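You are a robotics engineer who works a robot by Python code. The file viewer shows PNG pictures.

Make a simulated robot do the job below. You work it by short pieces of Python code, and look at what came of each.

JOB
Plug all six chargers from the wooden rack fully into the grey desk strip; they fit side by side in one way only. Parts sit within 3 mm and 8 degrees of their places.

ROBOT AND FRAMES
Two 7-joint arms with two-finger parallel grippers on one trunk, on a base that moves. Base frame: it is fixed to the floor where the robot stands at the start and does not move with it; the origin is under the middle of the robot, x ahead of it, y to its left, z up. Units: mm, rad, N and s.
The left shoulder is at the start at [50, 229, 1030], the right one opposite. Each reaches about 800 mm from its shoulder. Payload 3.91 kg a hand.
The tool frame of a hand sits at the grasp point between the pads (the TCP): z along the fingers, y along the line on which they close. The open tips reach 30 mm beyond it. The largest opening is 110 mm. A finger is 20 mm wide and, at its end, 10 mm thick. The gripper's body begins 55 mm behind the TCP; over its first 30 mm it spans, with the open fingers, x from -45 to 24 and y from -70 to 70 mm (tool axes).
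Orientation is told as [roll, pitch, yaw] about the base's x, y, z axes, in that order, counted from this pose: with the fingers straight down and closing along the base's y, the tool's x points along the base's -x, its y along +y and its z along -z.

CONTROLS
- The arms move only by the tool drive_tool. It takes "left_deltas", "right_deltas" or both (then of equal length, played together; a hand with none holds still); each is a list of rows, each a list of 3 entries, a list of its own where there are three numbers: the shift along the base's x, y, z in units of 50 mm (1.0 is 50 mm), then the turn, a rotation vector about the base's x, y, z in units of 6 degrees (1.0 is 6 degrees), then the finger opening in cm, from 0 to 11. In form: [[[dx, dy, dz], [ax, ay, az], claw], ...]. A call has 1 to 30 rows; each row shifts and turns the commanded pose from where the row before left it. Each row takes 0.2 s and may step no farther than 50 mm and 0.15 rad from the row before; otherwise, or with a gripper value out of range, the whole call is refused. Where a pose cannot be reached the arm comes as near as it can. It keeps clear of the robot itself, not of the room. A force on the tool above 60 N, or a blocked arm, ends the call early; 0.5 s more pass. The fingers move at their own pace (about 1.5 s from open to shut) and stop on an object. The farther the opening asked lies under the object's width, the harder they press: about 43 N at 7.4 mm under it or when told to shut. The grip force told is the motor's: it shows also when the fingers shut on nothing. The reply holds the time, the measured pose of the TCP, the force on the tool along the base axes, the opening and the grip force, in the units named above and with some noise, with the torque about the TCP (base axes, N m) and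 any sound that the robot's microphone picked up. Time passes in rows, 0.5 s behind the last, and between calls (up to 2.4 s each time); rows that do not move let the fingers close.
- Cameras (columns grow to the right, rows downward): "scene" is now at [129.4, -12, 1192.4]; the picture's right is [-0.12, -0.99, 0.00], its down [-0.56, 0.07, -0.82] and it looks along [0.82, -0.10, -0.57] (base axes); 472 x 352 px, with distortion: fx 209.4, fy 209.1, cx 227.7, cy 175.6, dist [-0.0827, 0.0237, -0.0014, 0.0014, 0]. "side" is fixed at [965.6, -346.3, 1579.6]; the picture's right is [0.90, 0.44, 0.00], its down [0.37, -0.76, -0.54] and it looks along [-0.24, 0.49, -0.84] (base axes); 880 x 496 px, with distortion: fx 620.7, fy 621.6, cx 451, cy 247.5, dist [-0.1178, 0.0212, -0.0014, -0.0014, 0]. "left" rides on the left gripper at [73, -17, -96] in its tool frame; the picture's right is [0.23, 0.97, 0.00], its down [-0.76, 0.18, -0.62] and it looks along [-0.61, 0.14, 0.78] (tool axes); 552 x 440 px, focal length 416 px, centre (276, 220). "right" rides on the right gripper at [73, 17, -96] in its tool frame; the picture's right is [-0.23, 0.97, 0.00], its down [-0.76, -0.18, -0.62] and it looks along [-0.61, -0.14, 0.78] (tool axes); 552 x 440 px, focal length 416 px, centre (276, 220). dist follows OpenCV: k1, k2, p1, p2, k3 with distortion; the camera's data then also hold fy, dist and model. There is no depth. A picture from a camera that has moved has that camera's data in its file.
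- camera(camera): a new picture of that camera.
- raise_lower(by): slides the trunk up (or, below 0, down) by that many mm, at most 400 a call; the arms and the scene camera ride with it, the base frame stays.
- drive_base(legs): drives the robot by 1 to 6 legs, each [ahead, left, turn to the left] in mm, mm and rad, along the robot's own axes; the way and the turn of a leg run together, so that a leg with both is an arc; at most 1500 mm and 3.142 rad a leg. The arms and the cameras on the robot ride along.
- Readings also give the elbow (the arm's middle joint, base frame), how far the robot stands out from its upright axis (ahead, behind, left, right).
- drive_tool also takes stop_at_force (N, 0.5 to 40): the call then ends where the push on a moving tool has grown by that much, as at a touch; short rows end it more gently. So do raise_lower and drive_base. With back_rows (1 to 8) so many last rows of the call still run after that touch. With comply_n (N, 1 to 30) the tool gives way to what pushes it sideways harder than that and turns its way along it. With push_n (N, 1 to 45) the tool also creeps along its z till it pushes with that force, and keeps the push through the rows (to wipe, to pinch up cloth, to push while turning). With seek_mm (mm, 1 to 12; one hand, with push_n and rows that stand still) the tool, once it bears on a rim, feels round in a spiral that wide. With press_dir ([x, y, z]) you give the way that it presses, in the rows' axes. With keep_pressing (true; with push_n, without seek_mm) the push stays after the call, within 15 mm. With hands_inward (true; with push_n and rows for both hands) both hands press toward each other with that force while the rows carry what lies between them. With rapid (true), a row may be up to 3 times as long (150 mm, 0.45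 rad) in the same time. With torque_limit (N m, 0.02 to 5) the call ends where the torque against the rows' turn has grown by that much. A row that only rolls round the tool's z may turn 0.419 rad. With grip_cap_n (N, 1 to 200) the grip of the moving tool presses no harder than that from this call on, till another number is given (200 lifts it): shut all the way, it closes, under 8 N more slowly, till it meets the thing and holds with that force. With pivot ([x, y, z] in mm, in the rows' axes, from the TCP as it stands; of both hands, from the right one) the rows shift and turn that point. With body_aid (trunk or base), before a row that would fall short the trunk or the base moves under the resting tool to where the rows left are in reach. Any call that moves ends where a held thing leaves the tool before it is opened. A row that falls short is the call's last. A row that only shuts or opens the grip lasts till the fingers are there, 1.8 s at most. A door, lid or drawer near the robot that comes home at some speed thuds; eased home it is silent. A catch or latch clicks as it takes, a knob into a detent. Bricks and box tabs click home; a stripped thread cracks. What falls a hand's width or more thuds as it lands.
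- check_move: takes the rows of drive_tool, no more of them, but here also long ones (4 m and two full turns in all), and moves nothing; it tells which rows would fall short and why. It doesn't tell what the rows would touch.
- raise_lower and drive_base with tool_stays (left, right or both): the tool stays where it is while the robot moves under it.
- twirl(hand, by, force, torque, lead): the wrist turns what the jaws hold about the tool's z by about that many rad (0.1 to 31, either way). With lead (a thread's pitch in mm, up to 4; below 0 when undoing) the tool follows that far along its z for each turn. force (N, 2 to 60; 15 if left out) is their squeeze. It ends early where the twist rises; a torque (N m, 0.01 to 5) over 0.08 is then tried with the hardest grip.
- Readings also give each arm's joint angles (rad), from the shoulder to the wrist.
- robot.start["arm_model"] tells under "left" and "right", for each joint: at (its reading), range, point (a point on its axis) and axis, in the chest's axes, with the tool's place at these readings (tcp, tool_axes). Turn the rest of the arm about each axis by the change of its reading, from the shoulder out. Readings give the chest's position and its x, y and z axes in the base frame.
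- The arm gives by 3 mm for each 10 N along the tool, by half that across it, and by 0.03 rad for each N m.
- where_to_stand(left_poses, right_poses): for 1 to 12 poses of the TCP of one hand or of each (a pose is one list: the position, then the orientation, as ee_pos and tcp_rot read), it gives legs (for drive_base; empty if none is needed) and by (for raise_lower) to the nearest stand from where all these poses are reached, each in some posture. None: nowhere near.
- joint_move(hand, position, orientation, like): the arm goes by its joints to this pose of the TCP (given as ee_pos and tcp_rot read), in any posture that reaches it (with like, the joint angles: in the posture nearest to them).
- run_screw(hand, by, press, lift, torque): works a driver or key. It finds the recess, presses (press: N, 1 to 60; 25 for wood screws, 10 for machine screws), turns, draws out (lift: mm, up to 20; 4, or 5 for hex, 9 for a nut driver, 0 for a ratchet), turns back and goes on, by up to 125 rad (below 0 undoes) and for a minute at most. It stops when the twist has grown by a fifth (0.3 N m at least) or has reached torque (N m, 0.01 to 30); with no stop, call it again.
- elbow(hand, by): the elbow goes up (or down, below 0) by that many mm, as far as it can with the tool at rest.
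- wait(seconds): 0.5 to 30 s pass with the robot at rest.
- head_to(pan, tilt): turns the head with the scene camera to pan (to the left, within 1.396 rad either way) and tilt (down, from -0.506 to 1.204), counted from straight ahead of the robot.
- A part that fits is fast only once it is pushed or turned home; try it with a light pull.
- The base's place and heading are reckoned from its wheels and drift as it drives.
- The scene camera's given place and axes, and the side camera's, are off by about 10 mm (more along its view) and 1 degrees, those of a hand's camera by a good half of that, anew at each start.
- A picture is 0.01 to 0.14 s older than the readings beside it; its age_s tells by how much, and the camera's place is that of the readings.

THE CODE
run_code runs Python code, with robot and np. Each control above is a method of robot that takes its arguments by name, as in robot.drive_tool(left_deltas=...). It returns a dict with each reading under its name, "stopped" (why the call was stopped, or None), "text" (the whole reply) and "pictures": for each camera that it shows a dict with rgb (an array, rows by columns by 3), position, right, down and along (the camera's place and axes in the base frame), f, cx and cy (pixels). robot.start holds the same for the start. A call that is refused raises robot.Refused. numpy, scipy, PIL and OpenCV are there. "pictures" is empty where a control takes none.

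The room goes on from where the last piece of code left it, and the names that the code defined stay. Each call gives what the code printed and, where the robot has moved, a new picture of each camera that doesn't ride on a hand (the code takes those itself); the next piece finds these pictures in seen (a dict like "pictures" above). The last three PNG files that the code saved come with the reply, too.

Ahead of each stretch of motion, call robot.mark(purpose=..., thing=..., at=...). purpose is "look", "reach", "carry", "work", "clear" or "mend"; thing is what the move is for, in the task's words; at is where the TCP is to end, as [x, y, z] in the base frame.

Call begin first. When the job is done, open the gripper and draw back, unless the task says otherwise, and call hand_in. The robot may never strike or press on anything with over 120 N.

Request:
begin()

```text
The code runs in /workdir/runs/start0.
clock: 0.0
left_ee_pos: [507.8, 239.8, 973.9]
left_tcp_rot: [0.0, -0.001, -0.001]
left_wrist_force: [-1.2, -0.5, -0.4]
left_torque: [0.01, 0.01, 0.03]
left_grip_width: 110.2
left_grasp_force: 0.1
left_joint angles: [1.566, 0.7, -1.126, 1.477, 1.522, -2.011, 0.766]
left_elbow: [298.3, 412.9, 1037.2]
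right_ee_pos: [377.7, -174.1, 1029.5]
right_tcp_rot: [0.001, 0.0, 0.0]
right_wrist_force: [0.8, -0.3, 0.8]
right_torque: [-0.02, -0.02, 0.0]
right_grip_width: 109.9
right_grasp_force: 0.1
right_joint angles: [1.773, 0.749, -1.173, 1.92, -1.22, 2.011, -1.862]
right_elbow: [284.7, -427.1, 1086.3]
trunk travel left (down, up): [-250.0, 253.0]
robot x, y, heading: [-2.9, 4.5, 0.001]
stands out: [557.0, 295.0, 487.0, 495.0]
chest position: [-1.3, 0.9, 1029.1]
chest axes: [[1.0, 0.0, 0.0], [0.0, 1.0, 0.0], [0.0, 0.0, 1.0]]
head pan, tilt: [-0.12, 0.6]
at 0 s; pictures: scene, side
```

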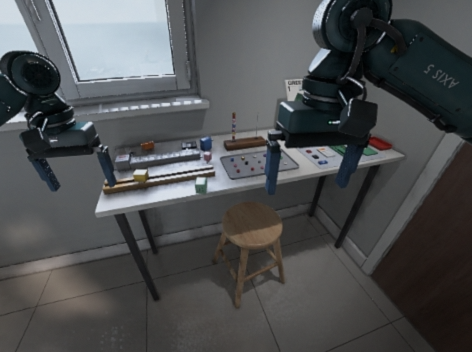

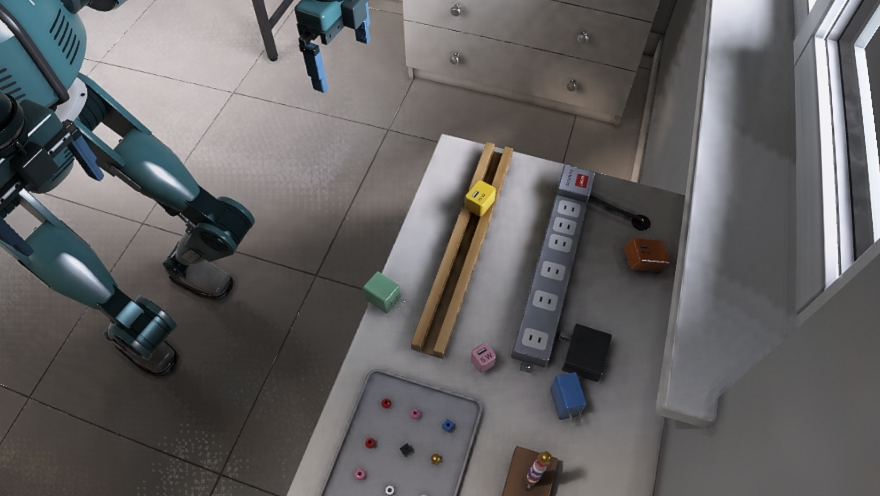

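```python
import cv2, json
from PIL import Image
print(robot.start.keys())
for k,v in robot.start.items():
    if k not in('pictures','text'): print(k, v if k!='arm_model' else json.dumps(v))
def save(im,name,crop=None,s=1):
    a=im['rgb'] if isinstance(im,dict) else im
    if crop: a=a[crop[1]:crop[3],crop[0]:crop[2]]
    a=cv2.resize(np.ascontiguousarray(a),None,fx=s,fy=s,interpolation=cv2.INTER_CUBIC)
    Image.fromarray(a).save(name)
P=robot.start['pictures']
for k in P: print(k,{a:b for a,b in P[k].items() if a!='rgb'})
save(P['side'],'a.png',(340,120,700,450),3.5)
save(P['scene'],'b.png',(80,110,300,230),6)
```

```text
dict_keys(['stopped', 'text', 'clock', 'left_ee_pos', 'left_tcp_rot', 'left_wrist_force', 'left_torque', 'left_grip_width', 'left_grasp_force', 'left_joint angles', 'left_elbow', 'right_ee_pos', 'right_tcp_rot', 'right_wrist_force', 'right_torque', 'right_grip_width', 'right_grasp_force', 'right_joint angles', 'right_elbow', 'trunk travel left (down, up)', 'robot x, y, heading', 'stands out', 'chest position', 'chest axes', 'head pan, tilt', 'pictures', 'arm_model'])
stopped None
clock 0.0
left_ee_pos [507.8, 239.8, 973.9]
left_tcp_rot [0.0, -0.001, -0.001]
left_wrist_force [-1.2, -0.5, -0.4]
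left_torque [0.01, 0.01, 0.03]
left_grip_width 110.2
left_grasp_force 0.1
left_joint angles [1.566, 0.7, -1.126, 1.477, 1.522, -2.011, 0.766]
left_elbow [298.3, 412.9, 1037.2]
right_ee_pos [377.7, -174.1, 1029.5]
right_tcp_rot [0.001, 0.0, 0.0]
right_wrist_force [0.8, -0.3, 0.8]
right_torque [-0.02, -0.02, 0.0]
right_grip_width 109.9
right_grasp_force 0.1
right_joint angles [1.773, 0.749, -1.173, 1.92, -1.22, 2.011, -1.862]
right_elbow [284.7, -427.1, 1086.3]
trunk travel left (down, up) [-250.0, 253.0]
robot x, y, heading [-2.9, 4.5, 0.001]
stands out [557.0, 295.0, 487.0, 495.0]
chest position [-1.3, 0.9, 1029.1]
chest axes [[1.0, 0.0, 0.0], [0.0, 1.0, 0.0], [0.0, 0.0, 1.0]]
head pan, tilt [-0.12, 0.6]
arm_model {"left": {"at": [1.56591, 0.699, -1.12591, 1.47655, 1.52228, -2.0101, 0.76603], "range": [[-1.15192, 2.96706], [-0.40143, 2.56563], [-2.56563, 2.56563], [0.03491, 2.51327], [-2.86234, 2.86234], [-2.00713, 2.00713], [-3.00197, 3.00197]], "point": [[50.0, 164.6, 0.0], [50.0, 229.0, 0.0], [121.2, 288.8, -0.4], [298.9, 414.7, 7.4], [375.7, 368.6, 47.3], [508.8, 240.6, 134.1], [508.8, 240.6, 79.1]], "axis": [[0.0, -1.0, 0.0], [0.0049, 0.0, 1.0], [-0.7654, -0.6435, 0.0038], [0.2725, -0.3294, -0.904], [-0.6524, 0.6273, -0.4252], [-0.6932, -0.7208, 0.0001], [0.0001, 0.0, 1.0]], "slides": [false, false, false, false, false, false, false], "tcp": [508.8, 240.6, -55.9], "tool_axes": [[-1.0, -0.0002, 0.0001], [-0.0002, 1.0, 0.0], [-0.0001, 0.0, -1.0]]}, "right": {"at": [1.77343, 0.74944, -1.17269, 1.91986, -1.21929, 2.00992, -1.86157], "range": [[-1.15192, 2.96706], [-0.40143, 2.56563], [-2.56563, 2.56563], [0.03491, 2.51327], [-2.86234, 2.86234], [-2.00713, 2.00713], [-3.00197, 3.00197]], "point": [[50.0, -164.6, 0.0], [50.0, -229.0, 0.0], [116.7, -292.4, 13.7], [283.0, -426.7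, 55.8], [325.1, -351.6, 102.8], [378.0, -174.7, 189.6], [378.0, -174.7, 134.6]], "axis": [[0.0, -1.0, 0.0], [0.2012, 0.0, -0.9795], [0.7171, -0.6812, 0.1473], [-0.4442, -0.2838, 0.8498], [0.2594, 0.8672, 0.4252], [-0.9581, 0.2866, 0.0], [0.0, 0.0, -1.0]], "slides": [false, false, false, false, false, false, false], "tcp": [378.0, -174.7, -0.4], "tool_axes": [[-1.0, -0.0001, 0.0], [-0.0001, 1.0, 0.0], [0.0, 0.0, -1.0]]}}
scene {'position': array([ 129.4,  -12. , 1192.4]), 'right': array([-0.1193, -0.9929,  0.    ]), 'down': array([-0.5615,  0.0675, -0.8247]), 'along': array([ 0.8188, -0.0984, -0.5656]), 'f': 209.4, 'cx': 227.7, 'cy': 175.6, 'fy': 209.1, 'dist': array([-0.0827,  0.0237, -0.0014,  0.0014,  0.    ]), 'model': 'radial', 'age_s': 0.042}
right {'position': array([ 306.2, -157.5, 1125.8]), 'right': array([2.276e-01, 9.738e-01, 3.000e-04]), 'down': array([ 0.7622, -0.1784,  0.6222]), 'along': array([ 0.6059, -0.1414, -0.7829]), 'f': 416.4, 'cx': 276.0, 'cy': 220.0, 'age_s': 0.055}
left {'position': array([ 436.5,  224.4, 1069.7]), 'right': array([-0.2275,  0.9738, -0.0014]), 'down': array([0.7609, 0.1786, 0.6238]), 'along': array([ 0.6077,  0.1408, -0.7815]), 'f': 416.4, 'cx': 276.0, 'cy': 220.0, 'age_s': 0.034}
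side {'position': array([ 965.6, -346.3, 1579.6]), 'right': array([0.899, 0.438, 0.   ]), 'down': array([ 0.3685, -0.7564, -0.5404]), 'along': array([-0.2367,  0.4858, -0.8414]), 'f': 620.7, 'cx': 451.0, 'cy': 247.5, 'fy': 621.6, 'dist': array([-0.1178,  0.0212, -0.0014, -0.0014,  0.    ]), 'model': 'radial', 'age_s': 0.053}
at 0 s; pictures: a.png, b.png
```

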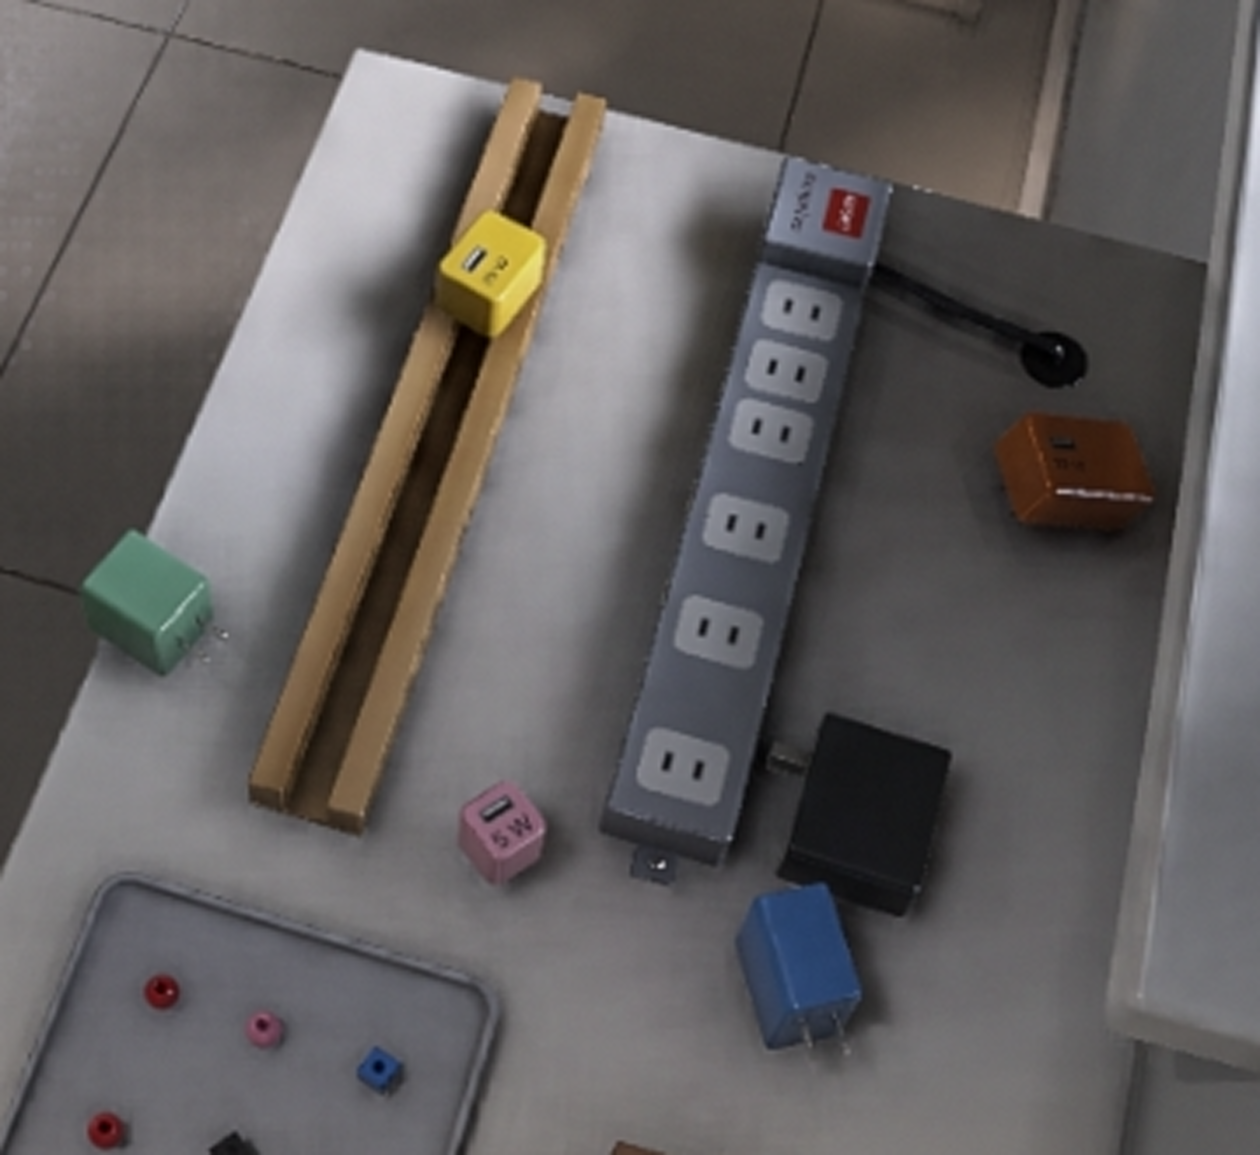

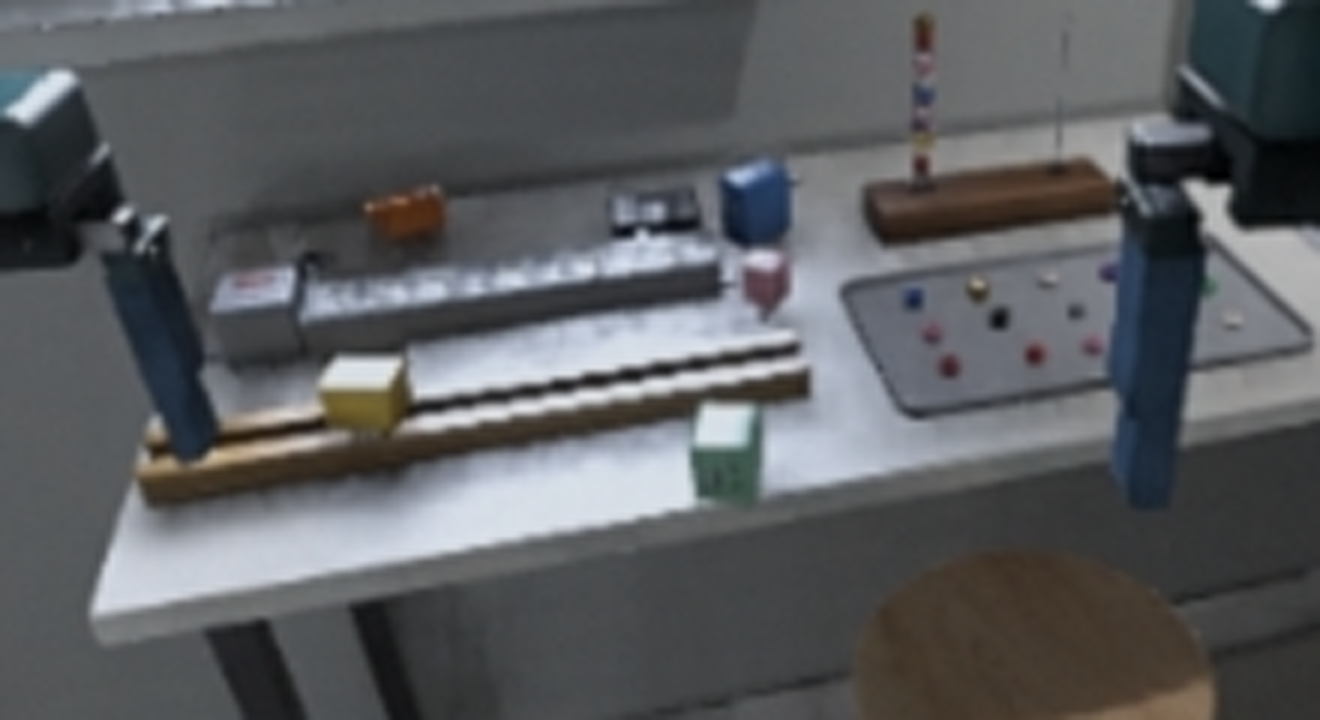

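```python
def cam(n): return robot.camera(camera=n)['pictures'][n]
L0=cam('left'); R0=cam('right')
save(L0,'a.png',None,2); save(R0,'b.png',None,2)
from scipy.optimize import least_squares
def K(p): return np.array([[p['f'],0,p['cx']],[0,p.get('fy',p['f']),p['cy']],[0,0,1.]])
def ray(p,u,v):
    d=p.get('dist',None)
    xy=cv2.undistortPoints(np.array([[[u,v]]],float),K(p),np.array(d,float) if d is not None else np.zeros(5))[0,0]
    r=xy[0]*np.array(p['right'])+xy[1]*np.array(p['down'])+np.array(p['along'])
    return np.array(p['position'],float), r/np.linalg.norm(r)
def proj(p,X):
    X=np.atleast_2d(np.array(X,float))-p['position']
    c=np.stack([X@p['right'],X@p['down'],X@p['along']],1)
    d=p.get('dist',None)
    uv,_=cv2.projectPoints(c,np.zeros(3),np.zeros(3),K(p),np.array(d,float) if d is not None else np.zeros(5))
    return uv[:,0]
def onz(p,u,v,z):
    o,r=ray(p,u,v); return o+r*(z-o[2])/r[2]
def tri(obs):
    A=np.zeros((3,3));b=np.zeros(3)
    for p,u,v in obs:
        o,r=ray(p,u,v);M=np.eye(3)-np.outer(r,r);A+=M;b+=M@o
    X=np.linalg.solve(A,b)
    return X,[np.round(proj(p,X)[0]-(u,v),1) for p,u,v in obs]
S=P['side'];C=P['scene']
sd=lambda x,y:(S,340+(x+.5)/3.5-.5,120+(y+.5)/3.5-.5)
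sc=lambda x,y:(C,80+(x+.5)/6-.5,110+(y+.5)/6-.5)
print('corner',tri([sd(358,50),sc(92,617)]))
print('yellow top',tri([sd(495,258),sc(366,372)]))
print('green top',tri([sd(147,582),sc(727,422)]))
print('pink top',tri([sd(505,820),sc(765,262)]))
print('reset',tri([sd(845,213),sc(255,283)]))
print('redbead',tri([sd(162,991),sc(949,365)]))
print('bluebead',tri([sd(380,1068),sc(913,297)]))
```

```text
corner (array([614.225958  , 336.11481128, 756.42891843]), [array([-0.4,  1.2]), array([-0.7, -0.3])])
yellow top (array([746.38960484, 211.92987864, 806.67122852]), [array([ 0.1, -0.3]), array([0.1, 0.1])])
green top (array([684.71582042,   5.89520253, 797.41627305]), [array([ 1.4, -1.9]), array([1. , 0.4])])
pink top (array([861.48224507, -23.31182156, 797.61665981]), [array([ 2.3, -3.3]), array([1.3, 0.5])])
reset (array([878.70398505, 314.98681541, 797.65502246]), [array([ 0.3, -0.8]), array([0.3, 0.2])])
redbead (array([ 769.09813765, -133.10215855,  768.25225676]), [array([ 3.5, -3.8]), array([1.8, 0.4])])
bluebead (array([ 857.59471129, -122.7304264 ,  766.54327734]), [array([ 3.3, -4. ]), array([1.6, 0.5])])
at 0 s; pictures: a.png, b.png
```

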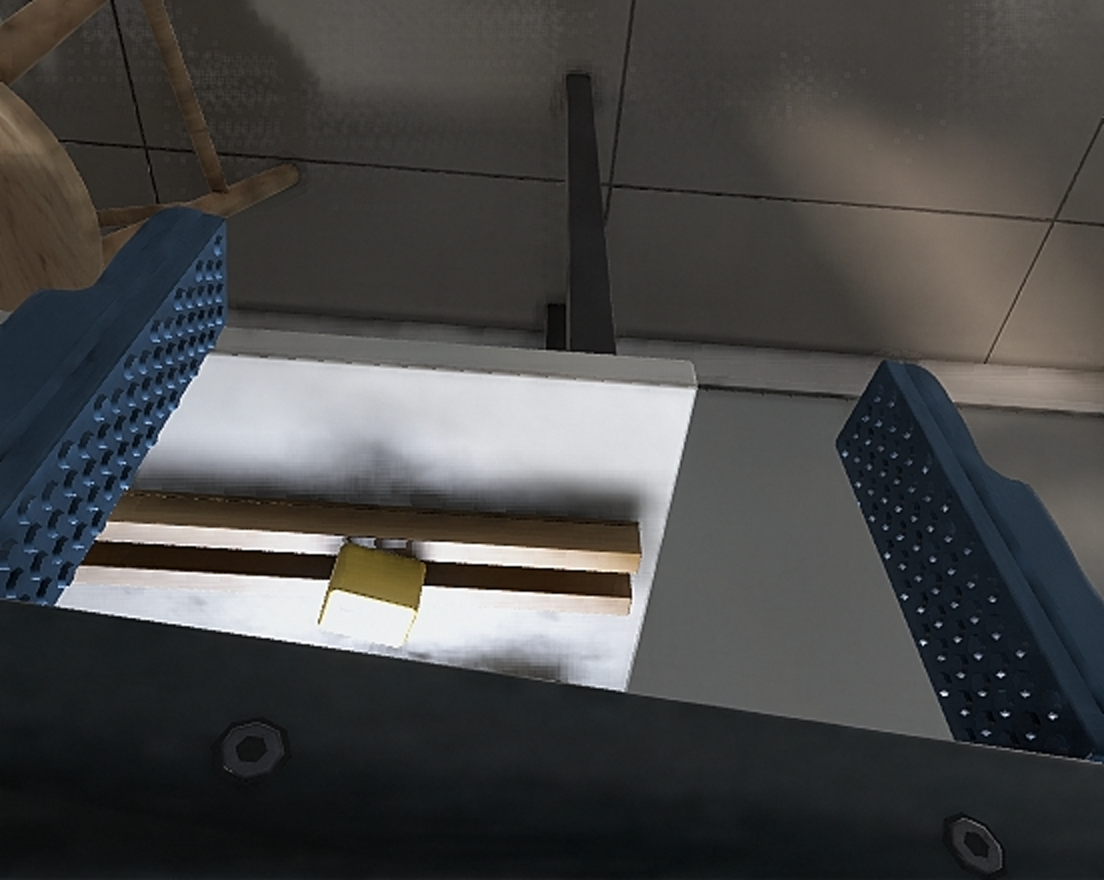

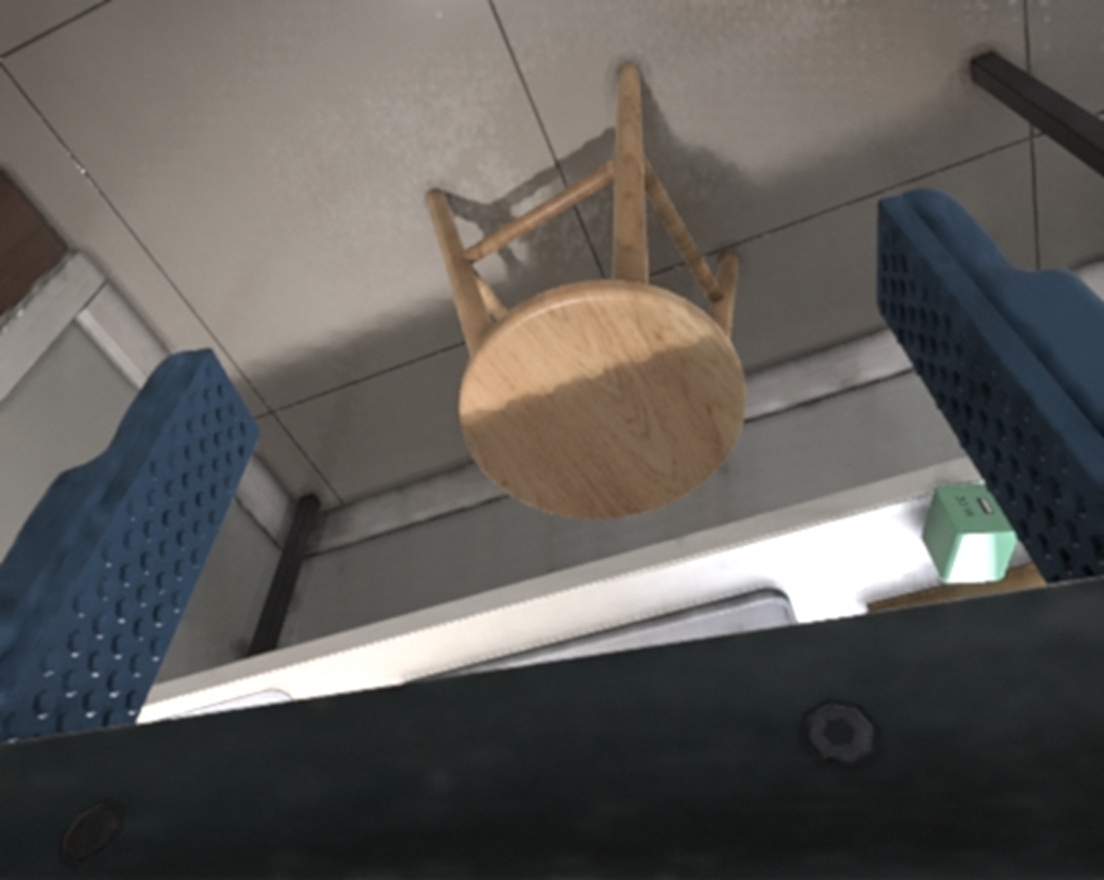

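```python
def avg(n,k=8):
    ps=[cam(n) for _ in range(k)]
    p=dict(ps[-1]); p['rgb']=np.clip(np.mean([q['rgb'].astype(float) for q in ps],0)+.5,0,255).astype(np.uint8)
    for key in ('position','right','down','along'): p[key]=np.mean([q[key] for q in ps],0)
    return p
S=avg('side',12)
def gam(a,g=0.6): return (255*(a/255.)**g).astype(np.uint8)
def ortho(p,z,x0,x1,y0,y1,s=2,name=None,g=1,grid=50):
    # picture: up = +x, left = +y
    W=int((y1-y0)*s);H=int((x1-x0)*s)
    yy,xx=np.meshgrid(y1-np.arange(W)/s,x1-np.arange(H)/s)
    uv=proj(p,np.stack([xx.ravel(),yy.ravel(),np.full(xx.size,z)],1)).reshape(H,W,2).astype(np.float32)
    im=gam(cv2.remap(p['rgb'],uv[...,0],uv[...,1],cv2.INTER_CUBIC),g)
    if grid:
        for x in np.arange(np.ceil(x0/grid)*grid,x1,grid):
            r=int((x1-x)*s);cv2.line(im,(0,r),(12,r),(255,255,0),1);cv2.putText(im,str(int(x)),(14,r+4),0,.4,(255,255,0))
            for y in np.arange(np.ceil(y0/grid)*grid,y1,grid): cv2.circle(im,(int((y1-y)*s),r),1,(0,255,255),-1)
        for y in np.arange(np.ceil(y0/grid)*grid,y1,grid):
            c=int((y1-y)*s);cv2.line(im,(c,0),(c,12),(255,255,0),1);cv2.putText(im,str(int(y)),(c-10,24),0,.4,(255,255,0))
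    if name: Image.fromarray(im).save(name)
    return im
ortho(S,785,600,1150,-200,420,2,'a.png',.7)
save(gam(S['rgb'],.6),'b.png',(530,300,640,430),9)
save(gam(S['rgb'],.6),'c.png',(540,150,690,290),8)
```

```text
at 0 s; pictures: a.png, b.png, c.png
```

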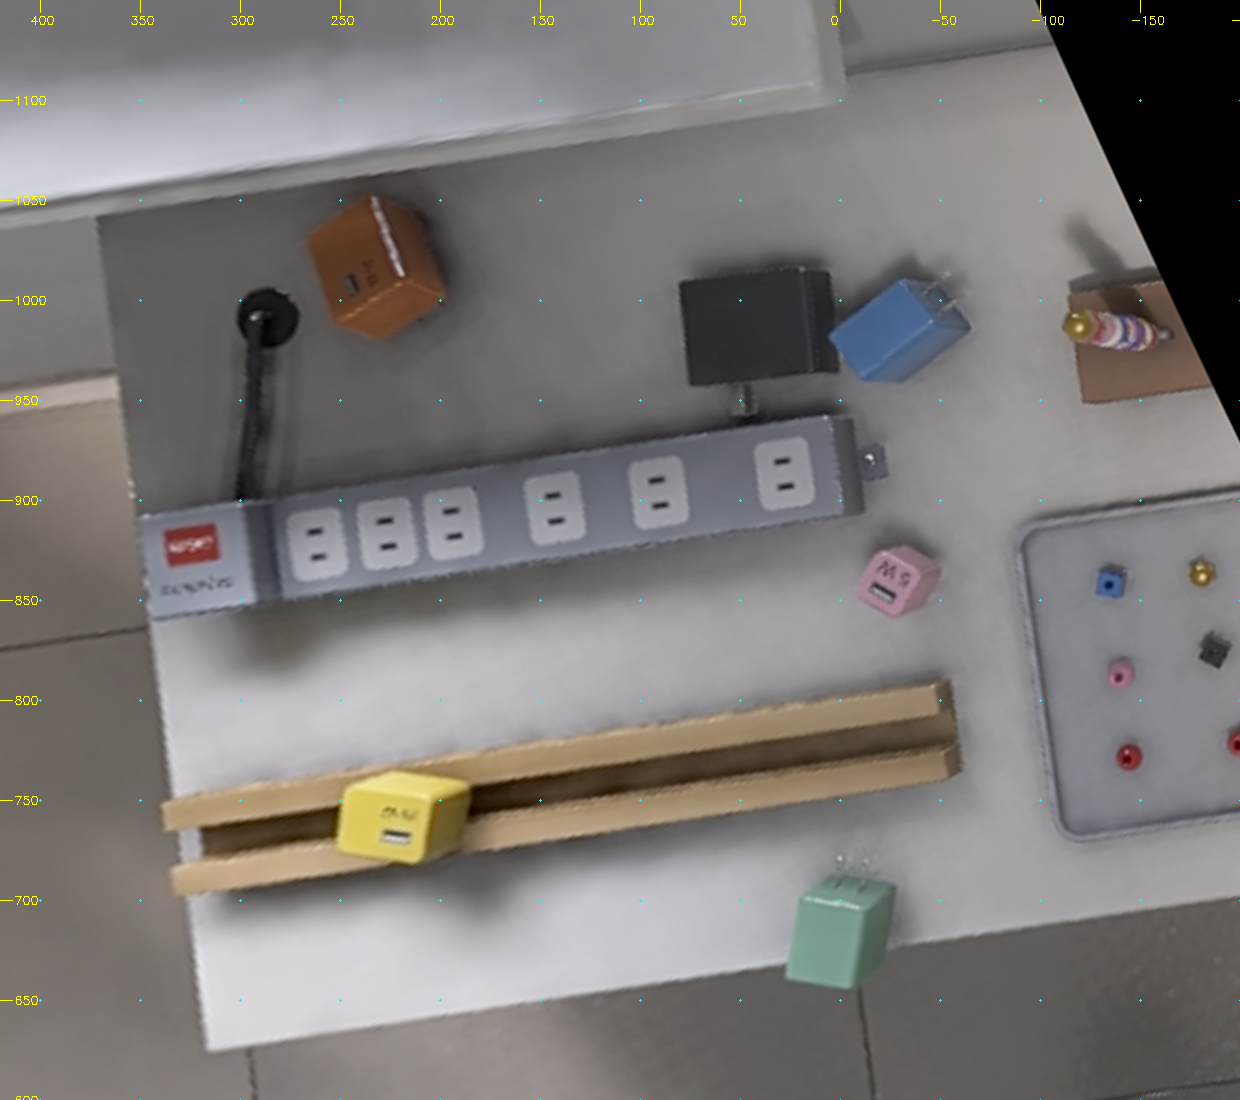

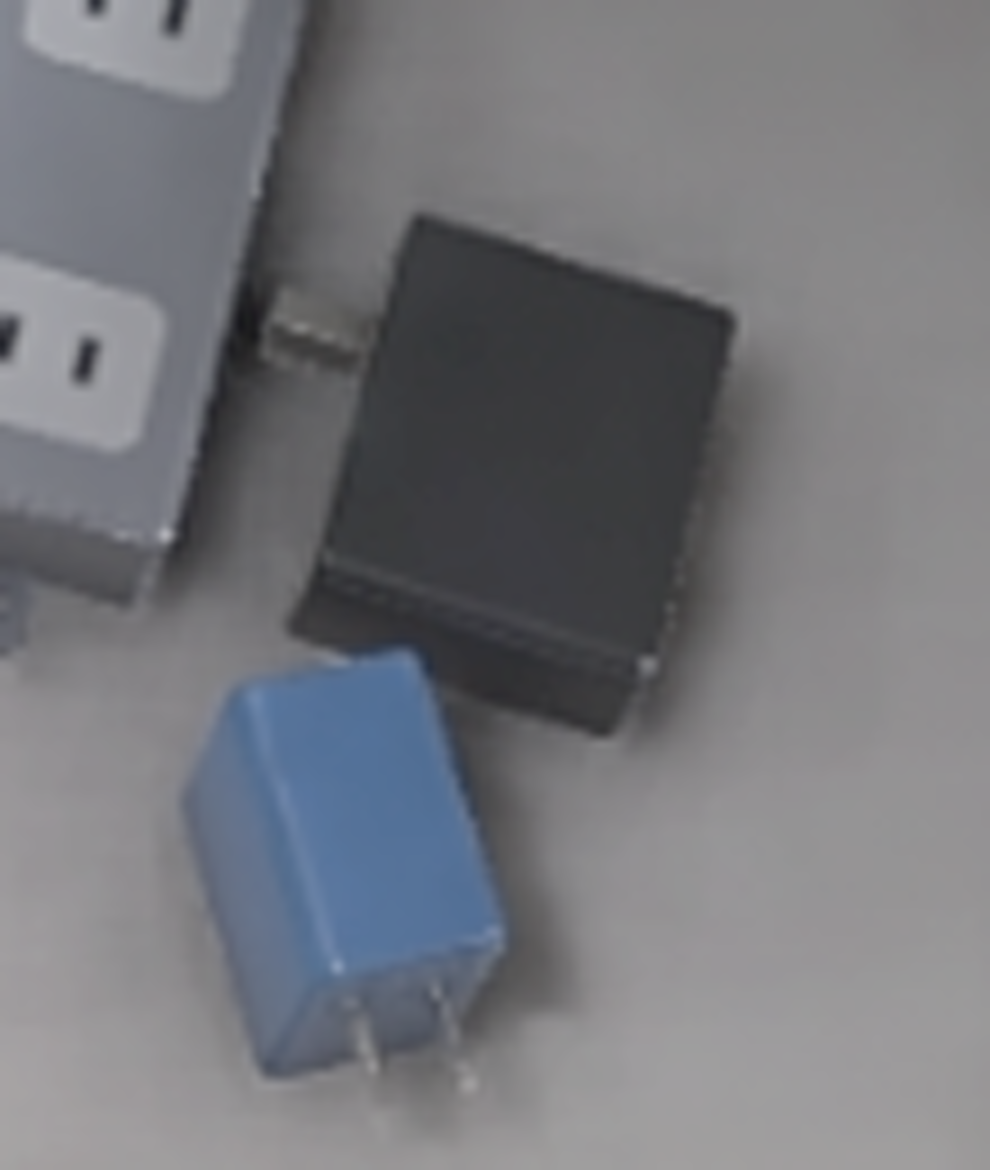

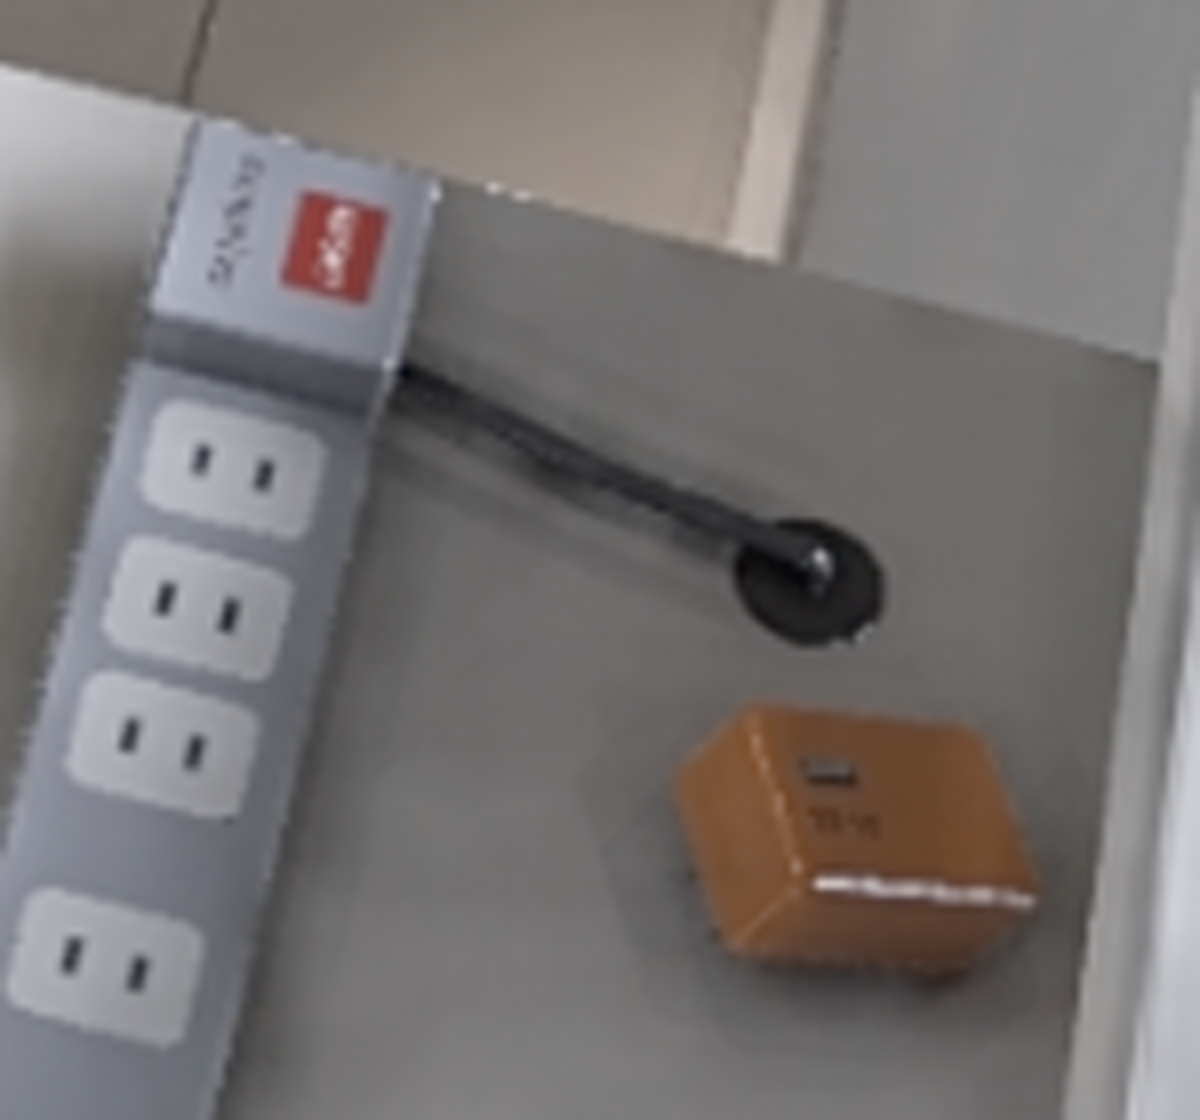

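```python
C=avg('scene',8)
save(gam(C['rgb'],.6),'a.png',None,3)
save(gam(S['rgb'],.6),'b.png',None,1.6)
for n,(u,v) in dict(lf_toe=(232,290),lf_heel=(165,270),rf_toe=(175,368),rf_heel=(108,335)).items(): print(n,onz(S,u,v,10).round())
for n,(u,v) in dict(st1=(237,307),st2=(283,283),st3=(214,263),deskleg=(157,299),deskleg2=(155,252)).items(): print(n,onz(C,u,v,0).round())
print('stool top',tri([(C,252,222),(R0,301,197)]))
print('sill corner',tri([(S,660,402),(C,207,101)]))
for n,(u,v) in dict(a=(655,494),b=(664,425)).items(): print(n,onz(S,u,v,755).round())
```

```text
lf_toe [ 14. 147.  10.]
lf_heel [-213.  111.   10.]
rf_toe [  17. -124.   10.]
rf_heel [-225. -136.   10.]
st1 [ 615. -120.    0.]
st2 [ 713. -407.    0.]
st3 [895. -16.   0.]
deskleg [703. 313.   0.]
deskleg2 [1018.  370.    0.]
stool top (array([ 782.1796411 , -210.94291358,  463.05986799]), [array([1.5, 1.2]), array([3.7, 2.5])])
sill corner (array([1076.97310726,  -43.80427916,  940.8038538 ]), [array([ 5.3, -9.3]), array([2.4, 1.1])])
a [1137.  -95.  755.]
b [ 1.121e+03 -1.000e+00  7.550e+02]
at 0 s; pictures: a.png, b.png
```

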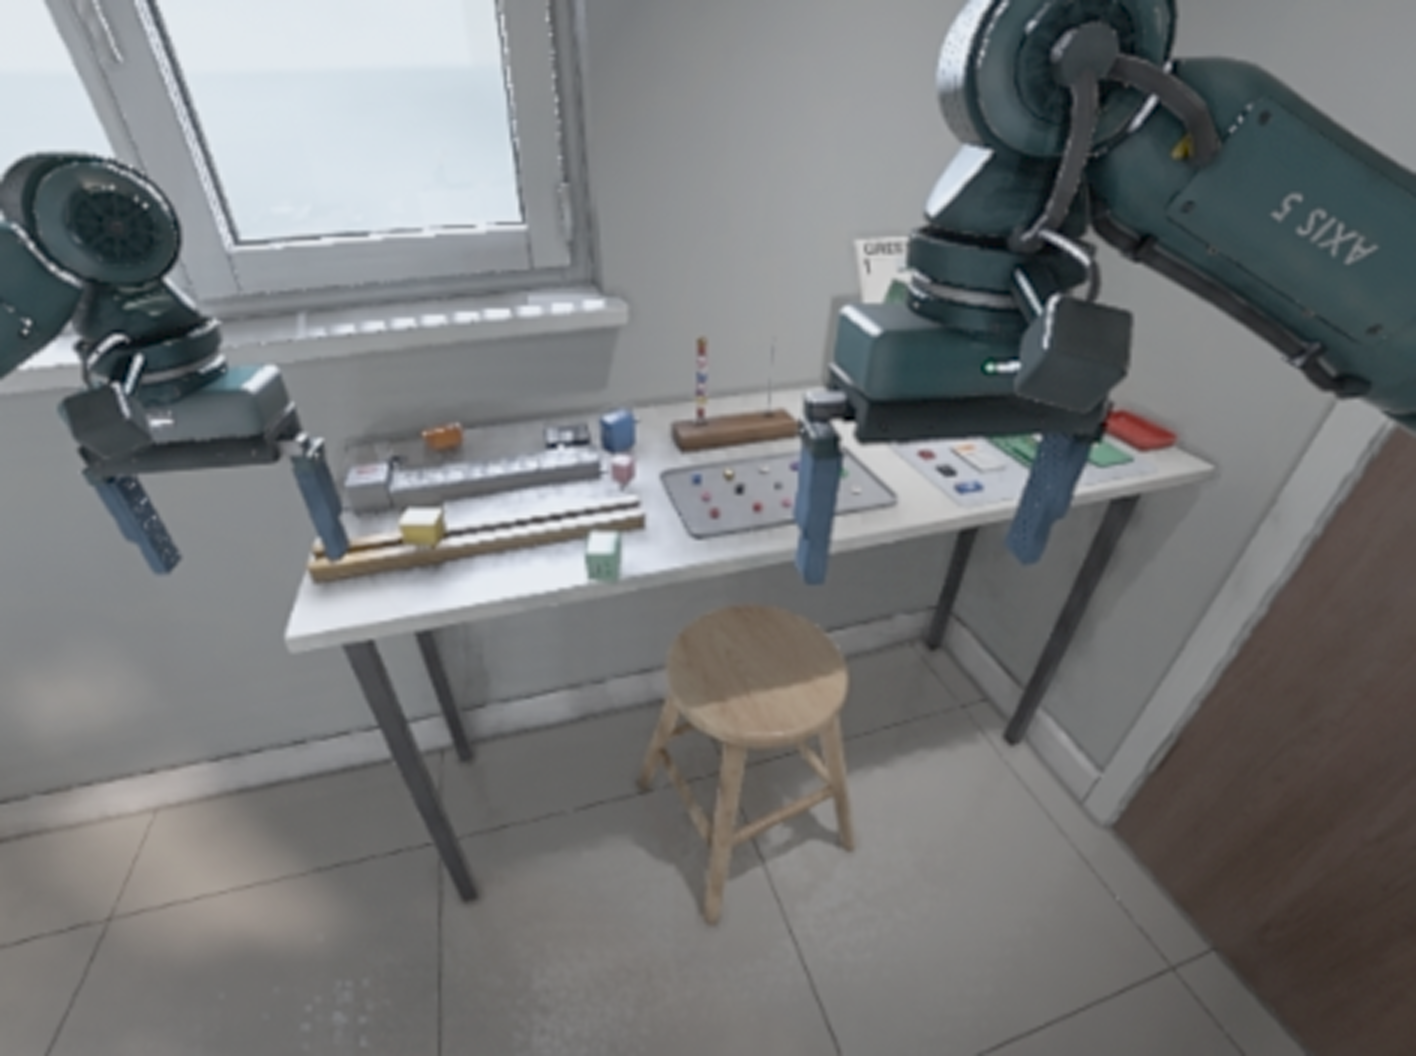

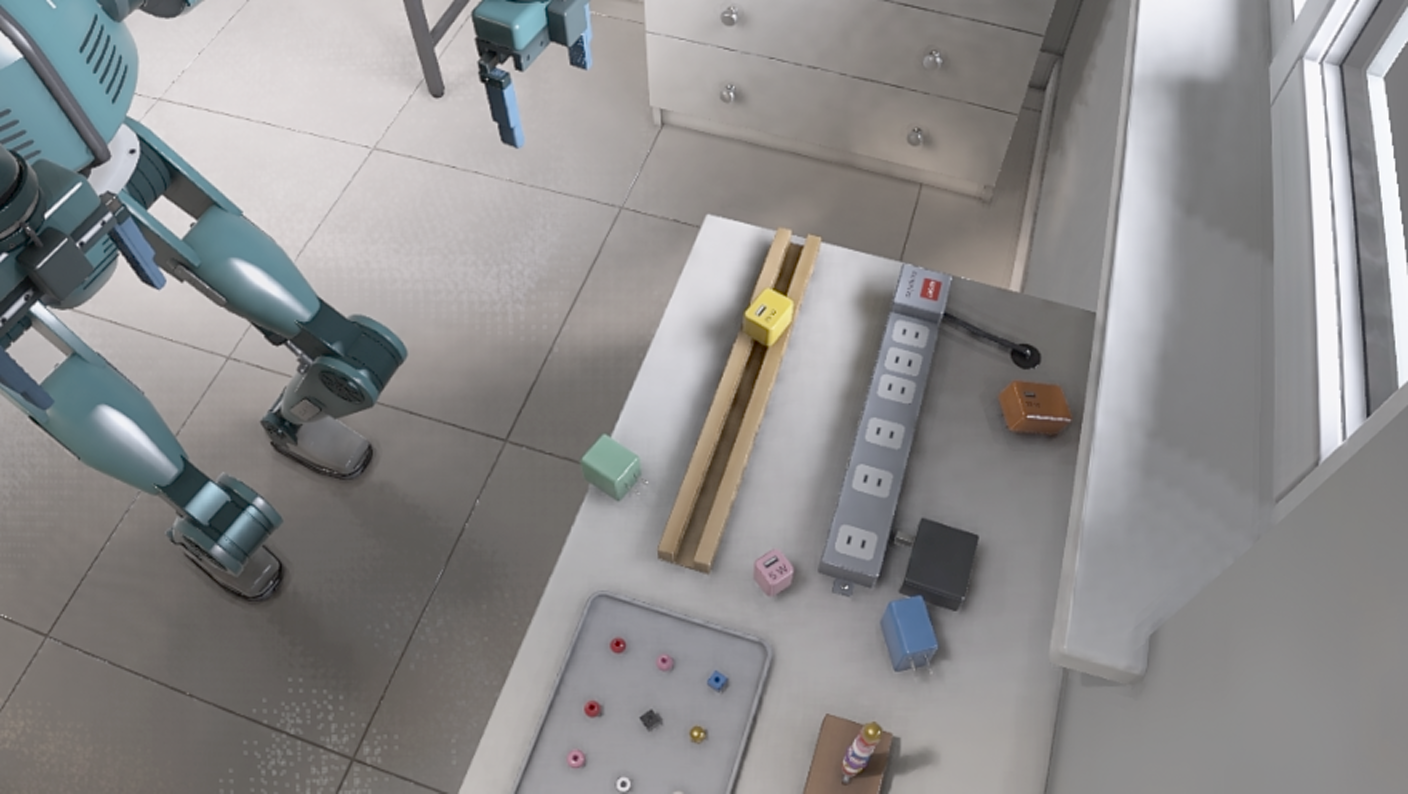

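```python
from scipy.spatial.transform import Rotation as Rot
AM=robot.start['arm_model']
R0m=np.diag([-1.,1,-1])
def rpy2R(r): return Rot.from_euler('xyz',r).as_matrix()@R0m
def R2rpy(R): return Rot.from_matrix(R@R0m.T).as_euler('xyz')
def rv(v): return Rot.from_rotvec(v).as_matrix()
def fk(h,q):
    m=AM[h];R=np.eye(3);t=np.zeros(3);pts=[];axs=[]
    for i in range(7):
        a=np.array(m['axis'][i]);a=a/np.linalg.norm(a);p=np.array(m['point'][i])
        pts.append(R@p+t);axs.append(R@a)
        Ri=rv(a*(q[i]-m['at'][i])); t=R@(p-Ri@p)+t; R=R@Ri
    return R@np.array(m['tcp'])+t, R@np.array(m['tool_axes']).T, np.array(pts), np.array(axs)
def ik(h,p,R,q0,chest,it=60):
    cp,cR=chest; p=cR.T@(np.array(p)-cp); R=cR.T@R
    lo,hi=np.array(AM[h]['range']).T; q=np.clip(np.array(q0,float),lo,hi)
    for _ in range(it):
        t,Rt,pts,axs=fk(h,q)
        e=np.r_[(p-t)/200,Rot.from_matrix(R@Rt.T).as_rotvec()]
        if np.linalg.norm(e)<1e-4: break
        J=np.vstack([np.cross(axs,t-pts).T/200,axs.T])
        free=np.ones(7,bool)
        for k in range(3):
            Jf=J*free; dq=Jf.T@np.linalg.solve(Jf@Jf.T+1e-3*np.eye(6),e)
            bad=((q<=lo+1e-6)&(dq<0))|((q>=hi-1e-6)&(dq>0))
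            if not bad.any(): break
            free&=~bad
        dq*=min(1,.3/ (np.abs(dq).max()+1e-9)); q=np.clip(q+dq,lo,hi)
    return q,np.linalg.norm(e[:3])*200,np.linalg.norm(e[3:]),cR@pts[3]+cp
def Rz(d): return rv(np.array([0,0,np.radians(d)]))
def Rx(d): return rv(np.array([np.radians(d),0,0]))
def Ry(d): return rv(np.array([0,np.radians(d),0]))
qL=AM['left']['at'];qR=AM['right']['at']
for bx,by,bz in [(400,70,1030),(430,70,1030),(430,70,1100)]:
    ch=(np.array([bx,by,bz]),Rz(8)); print('stand',bx,by,bz)
    for h,q0 in (('left',qL),('right',qR)):
        for nm,p,R in [('S1',(880,262,820),Rz(8+90)),('S1',(880,262,820),Rz(8-90)),('S6',(913,28,820),Rz(8+90)),('S6',(913,28,820),Rz(8-90)),('black',(985,35,785),Rz(8)),('orange',(1010,215,790),Rz(30)@Ry(-15)),('green',(685,-5,785),Rz(-8)),('yel',(745,212,800),Rz(90))]:
            q,e,er,el=ik(h,p,R@R0m,q0,ch); print(' ',h,nm,np.round(R2rpy(R@R0m)[2],2),round(e,1),round(er,2),q.round(2),el.round())
for z in (900,930,950):
    print(z,[onz(S,u/1.6,v/1.6,z).round() for u,v in [(1058,655),(1100,300),(1135,10)]])
```

```text
stand 400 70 1030
  left S1 1.71 0.0 0.0 [ 1.28  0.49 -1.22  1.55  1.31 -1.77  2.56] [670. 470. 956.]
  left S1 -1.43 0.0 0.0 [ 1.34  0.51 -1.31  1.55  1.37 -1.71 -0.57] [671. 475. 972.]
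  left S6 1.71 0.0 0.0 [ 1.39 -0.23 -1.31  0.89  1.24 -1.69  2.65] [721. 257. 981.]
  left S6 -1.43 0.0 0.0 [ 1.44 -0.21 -1.4   0.9   1.35 -1.64 -0.48] [723. 261. 994.]
  left black 0.14 12.1 0.06 [ 1.46 -0.4  -1.57  0.35  1.5  -1.44  0.76] [ 710.  204. 1001.]
  left orange 0.52 0.0 0.0 [ 1.37  0.1  -1.36  0.92  1.05 -1.5   1.18] [718. 358. 971.]
  left green -0.14 0.0 0.0 [ 1.25 -0.11 -1.52  1.79  1.28 -1.72  1.59] [713. 292. 935.]
  left yel 1.57 0.0 0.0 [ 1.18  0.58 -1.29  2.08  1.31 -1.78  2.87] [646. 490. 933.]
  right S1 1.71 28.4 0.42 [ 1.52 -0.05 -1.59  1.34 -1.87  1.45 -3.  ] [ 778.  -69. 1077.]
  right S1 -1.43 0.0 0.0 [ 1.52 -0.25 -1.57  0.84 -1.62  1.55 -0.48] [ 760.  -14. 1016.]
  right S6 1.71 124.6 0.68 [ 2.16  0.65 -2.27  1.9  -1.74  1.1  -3.  ] [ 706. -254. 1218.]
  right S6 -1.43 0.0 0.0 [ 1.47  0.5  -1.5   1.53 -1.66  1.59 -0.54] [ 777. -240. 1005.]
  right black 0.14 0.0 0.0 [ 1.39  0.33 -1.43  1.11 -1.76  1.57 -2.37] [ 785. -190.  980.]
  right orange 0.52 0.0 0.0 [ 1.43 -0.19 -1.45  0.58 -1.87  1.29 -2.75] [766. -32. 989.]
  right green -0.14 0.0 0.0 [ 1.33  0.7  -1.58  2.41 -1.81  1.6  -1.16] [ 747. -299.  971.]
  right yel 1.57 0.0 0.0 [ 1.4  -0.   -1.53  1.62 -1.74  1.62 -2.96] [781. -86. 978.]
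stand 430 70 1030
  left S1 1.71 0.0 0.0 [ 1.26  0.55 -1.22  1.69  1.33 -1.78  2.64] [687. 486. 953.]
  left S1 -1.43 0.0 0.0 [ 1.32  0.57 -1.3   1.69  1.38 -1.72 -0.49] [688. 490. 968.]
  left S6 1.71 0.0 0.0 [ 1.36 -0.16 -1.32  1.1   1.25 -1.72  2.77] [752. 279. 971.]
  left S6 -1.43 0.0 0.0 [ 1.41 -0.14 -1.4   1.1   1.35 -1.67 -0.35] [754. 282. 986.]
  left black 0.14 0.0 0.0 [ 1.41 -0.38 -1.37  0.46  1.27 -1.55  0.83] [741. 210. 988.]
  left orange 0.52 0.0 0.0 [ 1.34  0.2  -1.37  1.14  1.05 -1.55  1.3 ] [740. 387. 965.]
  left green -0.14 0.0 0.0 [ 1.24 -0.12 -1.54  1.88  1.28 -1.73  1.69] [742. 287. 932.]
  left yel 1.57 0.0 0.0 [ 1.17  0.61 -1.3   2.2   1.32 -1.79  2.95] [670. 497. 931.]
  right S1 1.71 66.0 0.45 [ 1.48  0.01 -1.48  1.32 -1.85  1.56 -3.  ] [ 814.  -90. 1064.]
  right S1 -1.43 0.0 0.0 [ 1.53 -0.2  -1.58  1.01 -1.61  1.55 -0.36] [ 796.  -27. 1017.]
  right S6 1.71 61.6 0.52 [ 2.03  0.62 -2.15  1.95 -1.74  1.15 -3.  ] [ 758. -237. 1198.]
  right S6 -1.43 0.0 0.0 [ 1.48  0.54 -1.51  1.67 -1.65  1.59 -0.45] [ 804. -252. 1005.]
  right black 0.14 0.0 0.0 [ 1.38  0.4  -1.44  1.29 -1.76  1.58 -2.26] [ 811. -210.  977.]
  right orange 0.52 0.0 0.0 [ 1.41 -0.08 -1.47  0.85 -1.9   1.33 -2.58] [806. -63. 984.]
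  right green -0.14 0.0 0.0 [ 1.33  0.67 -1.61  2.49 -1.83  1.61 -1.04] [ 782. -290.  969.]
  right yel 1.57 0.0 0.0 [ 1.4  -0.02 -1.54  1.7  -1.74  1.62 -2.86] [810. -81. 978.]
stand 430 70 1100
  left S1 1.71 0.0 0.0 [ 1.14  0.55 -1.27  1.65  1.21 -1.66  2.6 ] [677. 483. 990.]
  left S1 -1.43 0.0 0.0 [ 1.22  0.57 -1.38  1.65  1.27 -1.59 -0.52] [ 681.  488. 1009.]
  left S6 1.71 0.0 0.0 [ 1.23 -0.16 -1.36  1.05  1.15 -1.62  2.73] [ 741.  275. 1003.]
  left S6 -1.43 0.0 0.0 [ 1.3  -0.15 -1.47  1.05  1.27 -1.55 -0.38] [ 747.  279. 1021.]
  left black 0.14 3.8 0.02 [ 1.32 -0.4  -1.57  0.38  1.39 -1.38  0.8 ] [ 733.  203. 1032.]
  left orange 0.52 0.0 0.0 [ 1.23  0.17 -1.4   1.06  0.98 -1.42  1.28] [ 733.  377. 1001.]
  left green -0.14 0.0 0.0 [ 1.1  -0.1  -1.64  1.81  1.1  -1.66  1.62] [724. 293. 958.]
  left yel 1.57 0.0 0.0 [ 1.01  0.61 -1.37  2.13  1.11 -1.69  2.88] [650. 496. 963.]
  right S1 1.71 43.7 0.38 [ 1.48 -0.05 -1.73  1.32 -1.86  1.33 -3.  ] [ 807.  -58. 1129.]
  right S1 -1.43 0.0 0.0 [ 1.39 -0.22 -1.61  0.96 -1.72  1.47 -0.38] [ 789.  -23. 1045.]
  right S6 1.71 23.8 0.27 [ 2.06  0.18 -2.57  1.89 -1.62  0.6  -3.  ] [ 793. -156. 1231.]
  right S6 -1.43 0.0 0.0 [ 1.34  0.53 -1.54  1.63 -1.77  1.49 -0.46] [ 799. -249. 1037.]
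  right black 0.14 0.0 0.0 [ 1.27  0.37 -1.48  1.22 -1.82  1.46 -2.29] [ 805. -203. 1015.]
  right orange 0.52 0.0 0.0 [ 1.3  -0.12 -1.52  0.74 -1.95  1.2  -2.62] [ 795.  -52. 1020.]
  right green -0.14 0.0 0.0 [ 1.15  0.67 -1.73  2.4  -2.1   1.54 -1.1 ] [ 765. -294.  994.]
  right yel 1.57 0.0 0.0 [ 1.28 -0.02 -1.65  1.64 -1.86  1.52 -2.89] [ 801.  -83. 1011.]
900 [array([1085.,  -46.,  900.]), array([1032.,  283.,  900.]), array([970., 723., 900.])]
930 [array([1080.,  -59.,  930.]), array([1029.,  255.,  930.]), array([970., 676., 930.])]
950 [array([1077.,  -68.,  950.]), array([1027.,  237.,  950.]), array([970., 644., 950.])]
at 0 s; pictures: none, as the robot has not moved
```

```python
def show(r):
    print('stopped',r['stopped'],'t',r['clock'])
    for h in('left','right'):
        print(h,r[h+'_ee_pos'],r[h+'_tcp_rot'],'F',r[h+'_wrist_force'],'T',r[h+'_torque'],'w',r[h+'_grip_width'],r[h+'_grasp_force'],'q',r[h+'_joint angles'])
    print('base',r['robot x, y, heading'],'chest',r['chest position'])
    for l in r['text'].split('\n'):
        if any(w in l.lower() for w in('sound','heard','click','short','note','thud')): print('  >>',l)
def snap(n,k=4):
    rs=[robot.camera(camera=n) for _ in range(k)]
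    ps=[r['pictures'][n] for r in rs]
    p=dict(ps[-1]); p['rgb']=np.clip(np.mean([q['rgb'].astype(float) for q in ps],0)+.5,0,255).astype(np.uint8)
    for key in ('position','right','down','along'): p[key]=np.mean([q[key] for q in ps],0)
    p['name']=n; p['r']={a:b for a,b in rs[-1].items() if a!='pictures'}
    return p
V={'S0':S,'C0':C,'L0':L0,'R0':R0}
robot.mark(purpose='reach',thing='chargers on the desk',at=[818,-39,1030])
r=robot.drive_base(legs=[[213,22,0.07]]); show(r); print(r['text'])
V['L1']=snap('left');V['R1']=snap('right');V['C1']=snap('scene')
def up(p,name,s=2.2,g=.7,crop=None): save(gam(p['rgb'],g),name,crop,s)
up(V['L1'],'a.png');up(V['R1'],'b.png')
print(robot.camera(camera='left').keys())
```

```text
stopped None t 1.9
left [705.9, 308.2, 973.9] [0.0, 0.0, 0.072] F [0.2, -0.6, 0.2] T [-0.03, 0.02, 0.02] w 110.2 0.2 q [1.566, 0.698, -1.126, 1.477, 1.522, -2.011, 0.766]
right [603.2, -116.4, 1029.7] [0.001, -0.002, 0.072] F [0.1, -0.5, -0.3] T [0.0, 0.0, -0.01] w 109.9 0.0 q [1.773, 0.749, -1.173, 1.92, -1.22, 2.011, -1.862]
base [214.5, 26.5, 0.072] chest [214.5, 29.0, 1030.4]
clock: 1.9
left_ee_pos: [705.9, 308.2, 973.9]
left_tcp_rot: [0.0, 0.0, 0.072]
left_wrist_force: [0.2, -0.6, 0.2]
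left_torque: [-0.03, 0.02, 0.02]
left_grip_width: 110.2
left_grasp_force: 0.2
left_joint angles: [1.566, 0.698, -1.126, 1.477, 1.522, -2.011, 0.766]
left_elbow: [484.3, 466.4, 1035.8]
right_ee_pos: [603.2, -116.4, 1029.7]
right_tcp_rot: [0.001, -0.002, 0.072]
right_wrist_force: [0.1, -0.5, -0.3]
right_torque: [0.0, 0.0, -0.01]
right_grip_width: 109.9
right_grasp_force: 0.0
right_joint angles: [1.773, 0.749, -1.173, 1.92, -1.22, 2.011, -1.862]
right_elbow: [529.0, -376.3, 1087.8]
trunk travel left (down, up): [-250.0, 253.0]
robot x, y, heading: [214.5, 26.5, 0.072]
stands out: [557.0, 295.0, 487.0, 495.0]
chest position: [214.5, 29.0, 1030.4]
chest axes: [[0.9974, 0.0727, -0.0002], [-0.0727, 0.9974, 0.0], [0.0002, 0.0001, 1.0]]
head pan, tilt: [-0.12, 0.6]
dict_keys(['stopped', 'text', 'taken', 'pictures'])
at 2 s; pictures: scene, side, a.png, b.png
```

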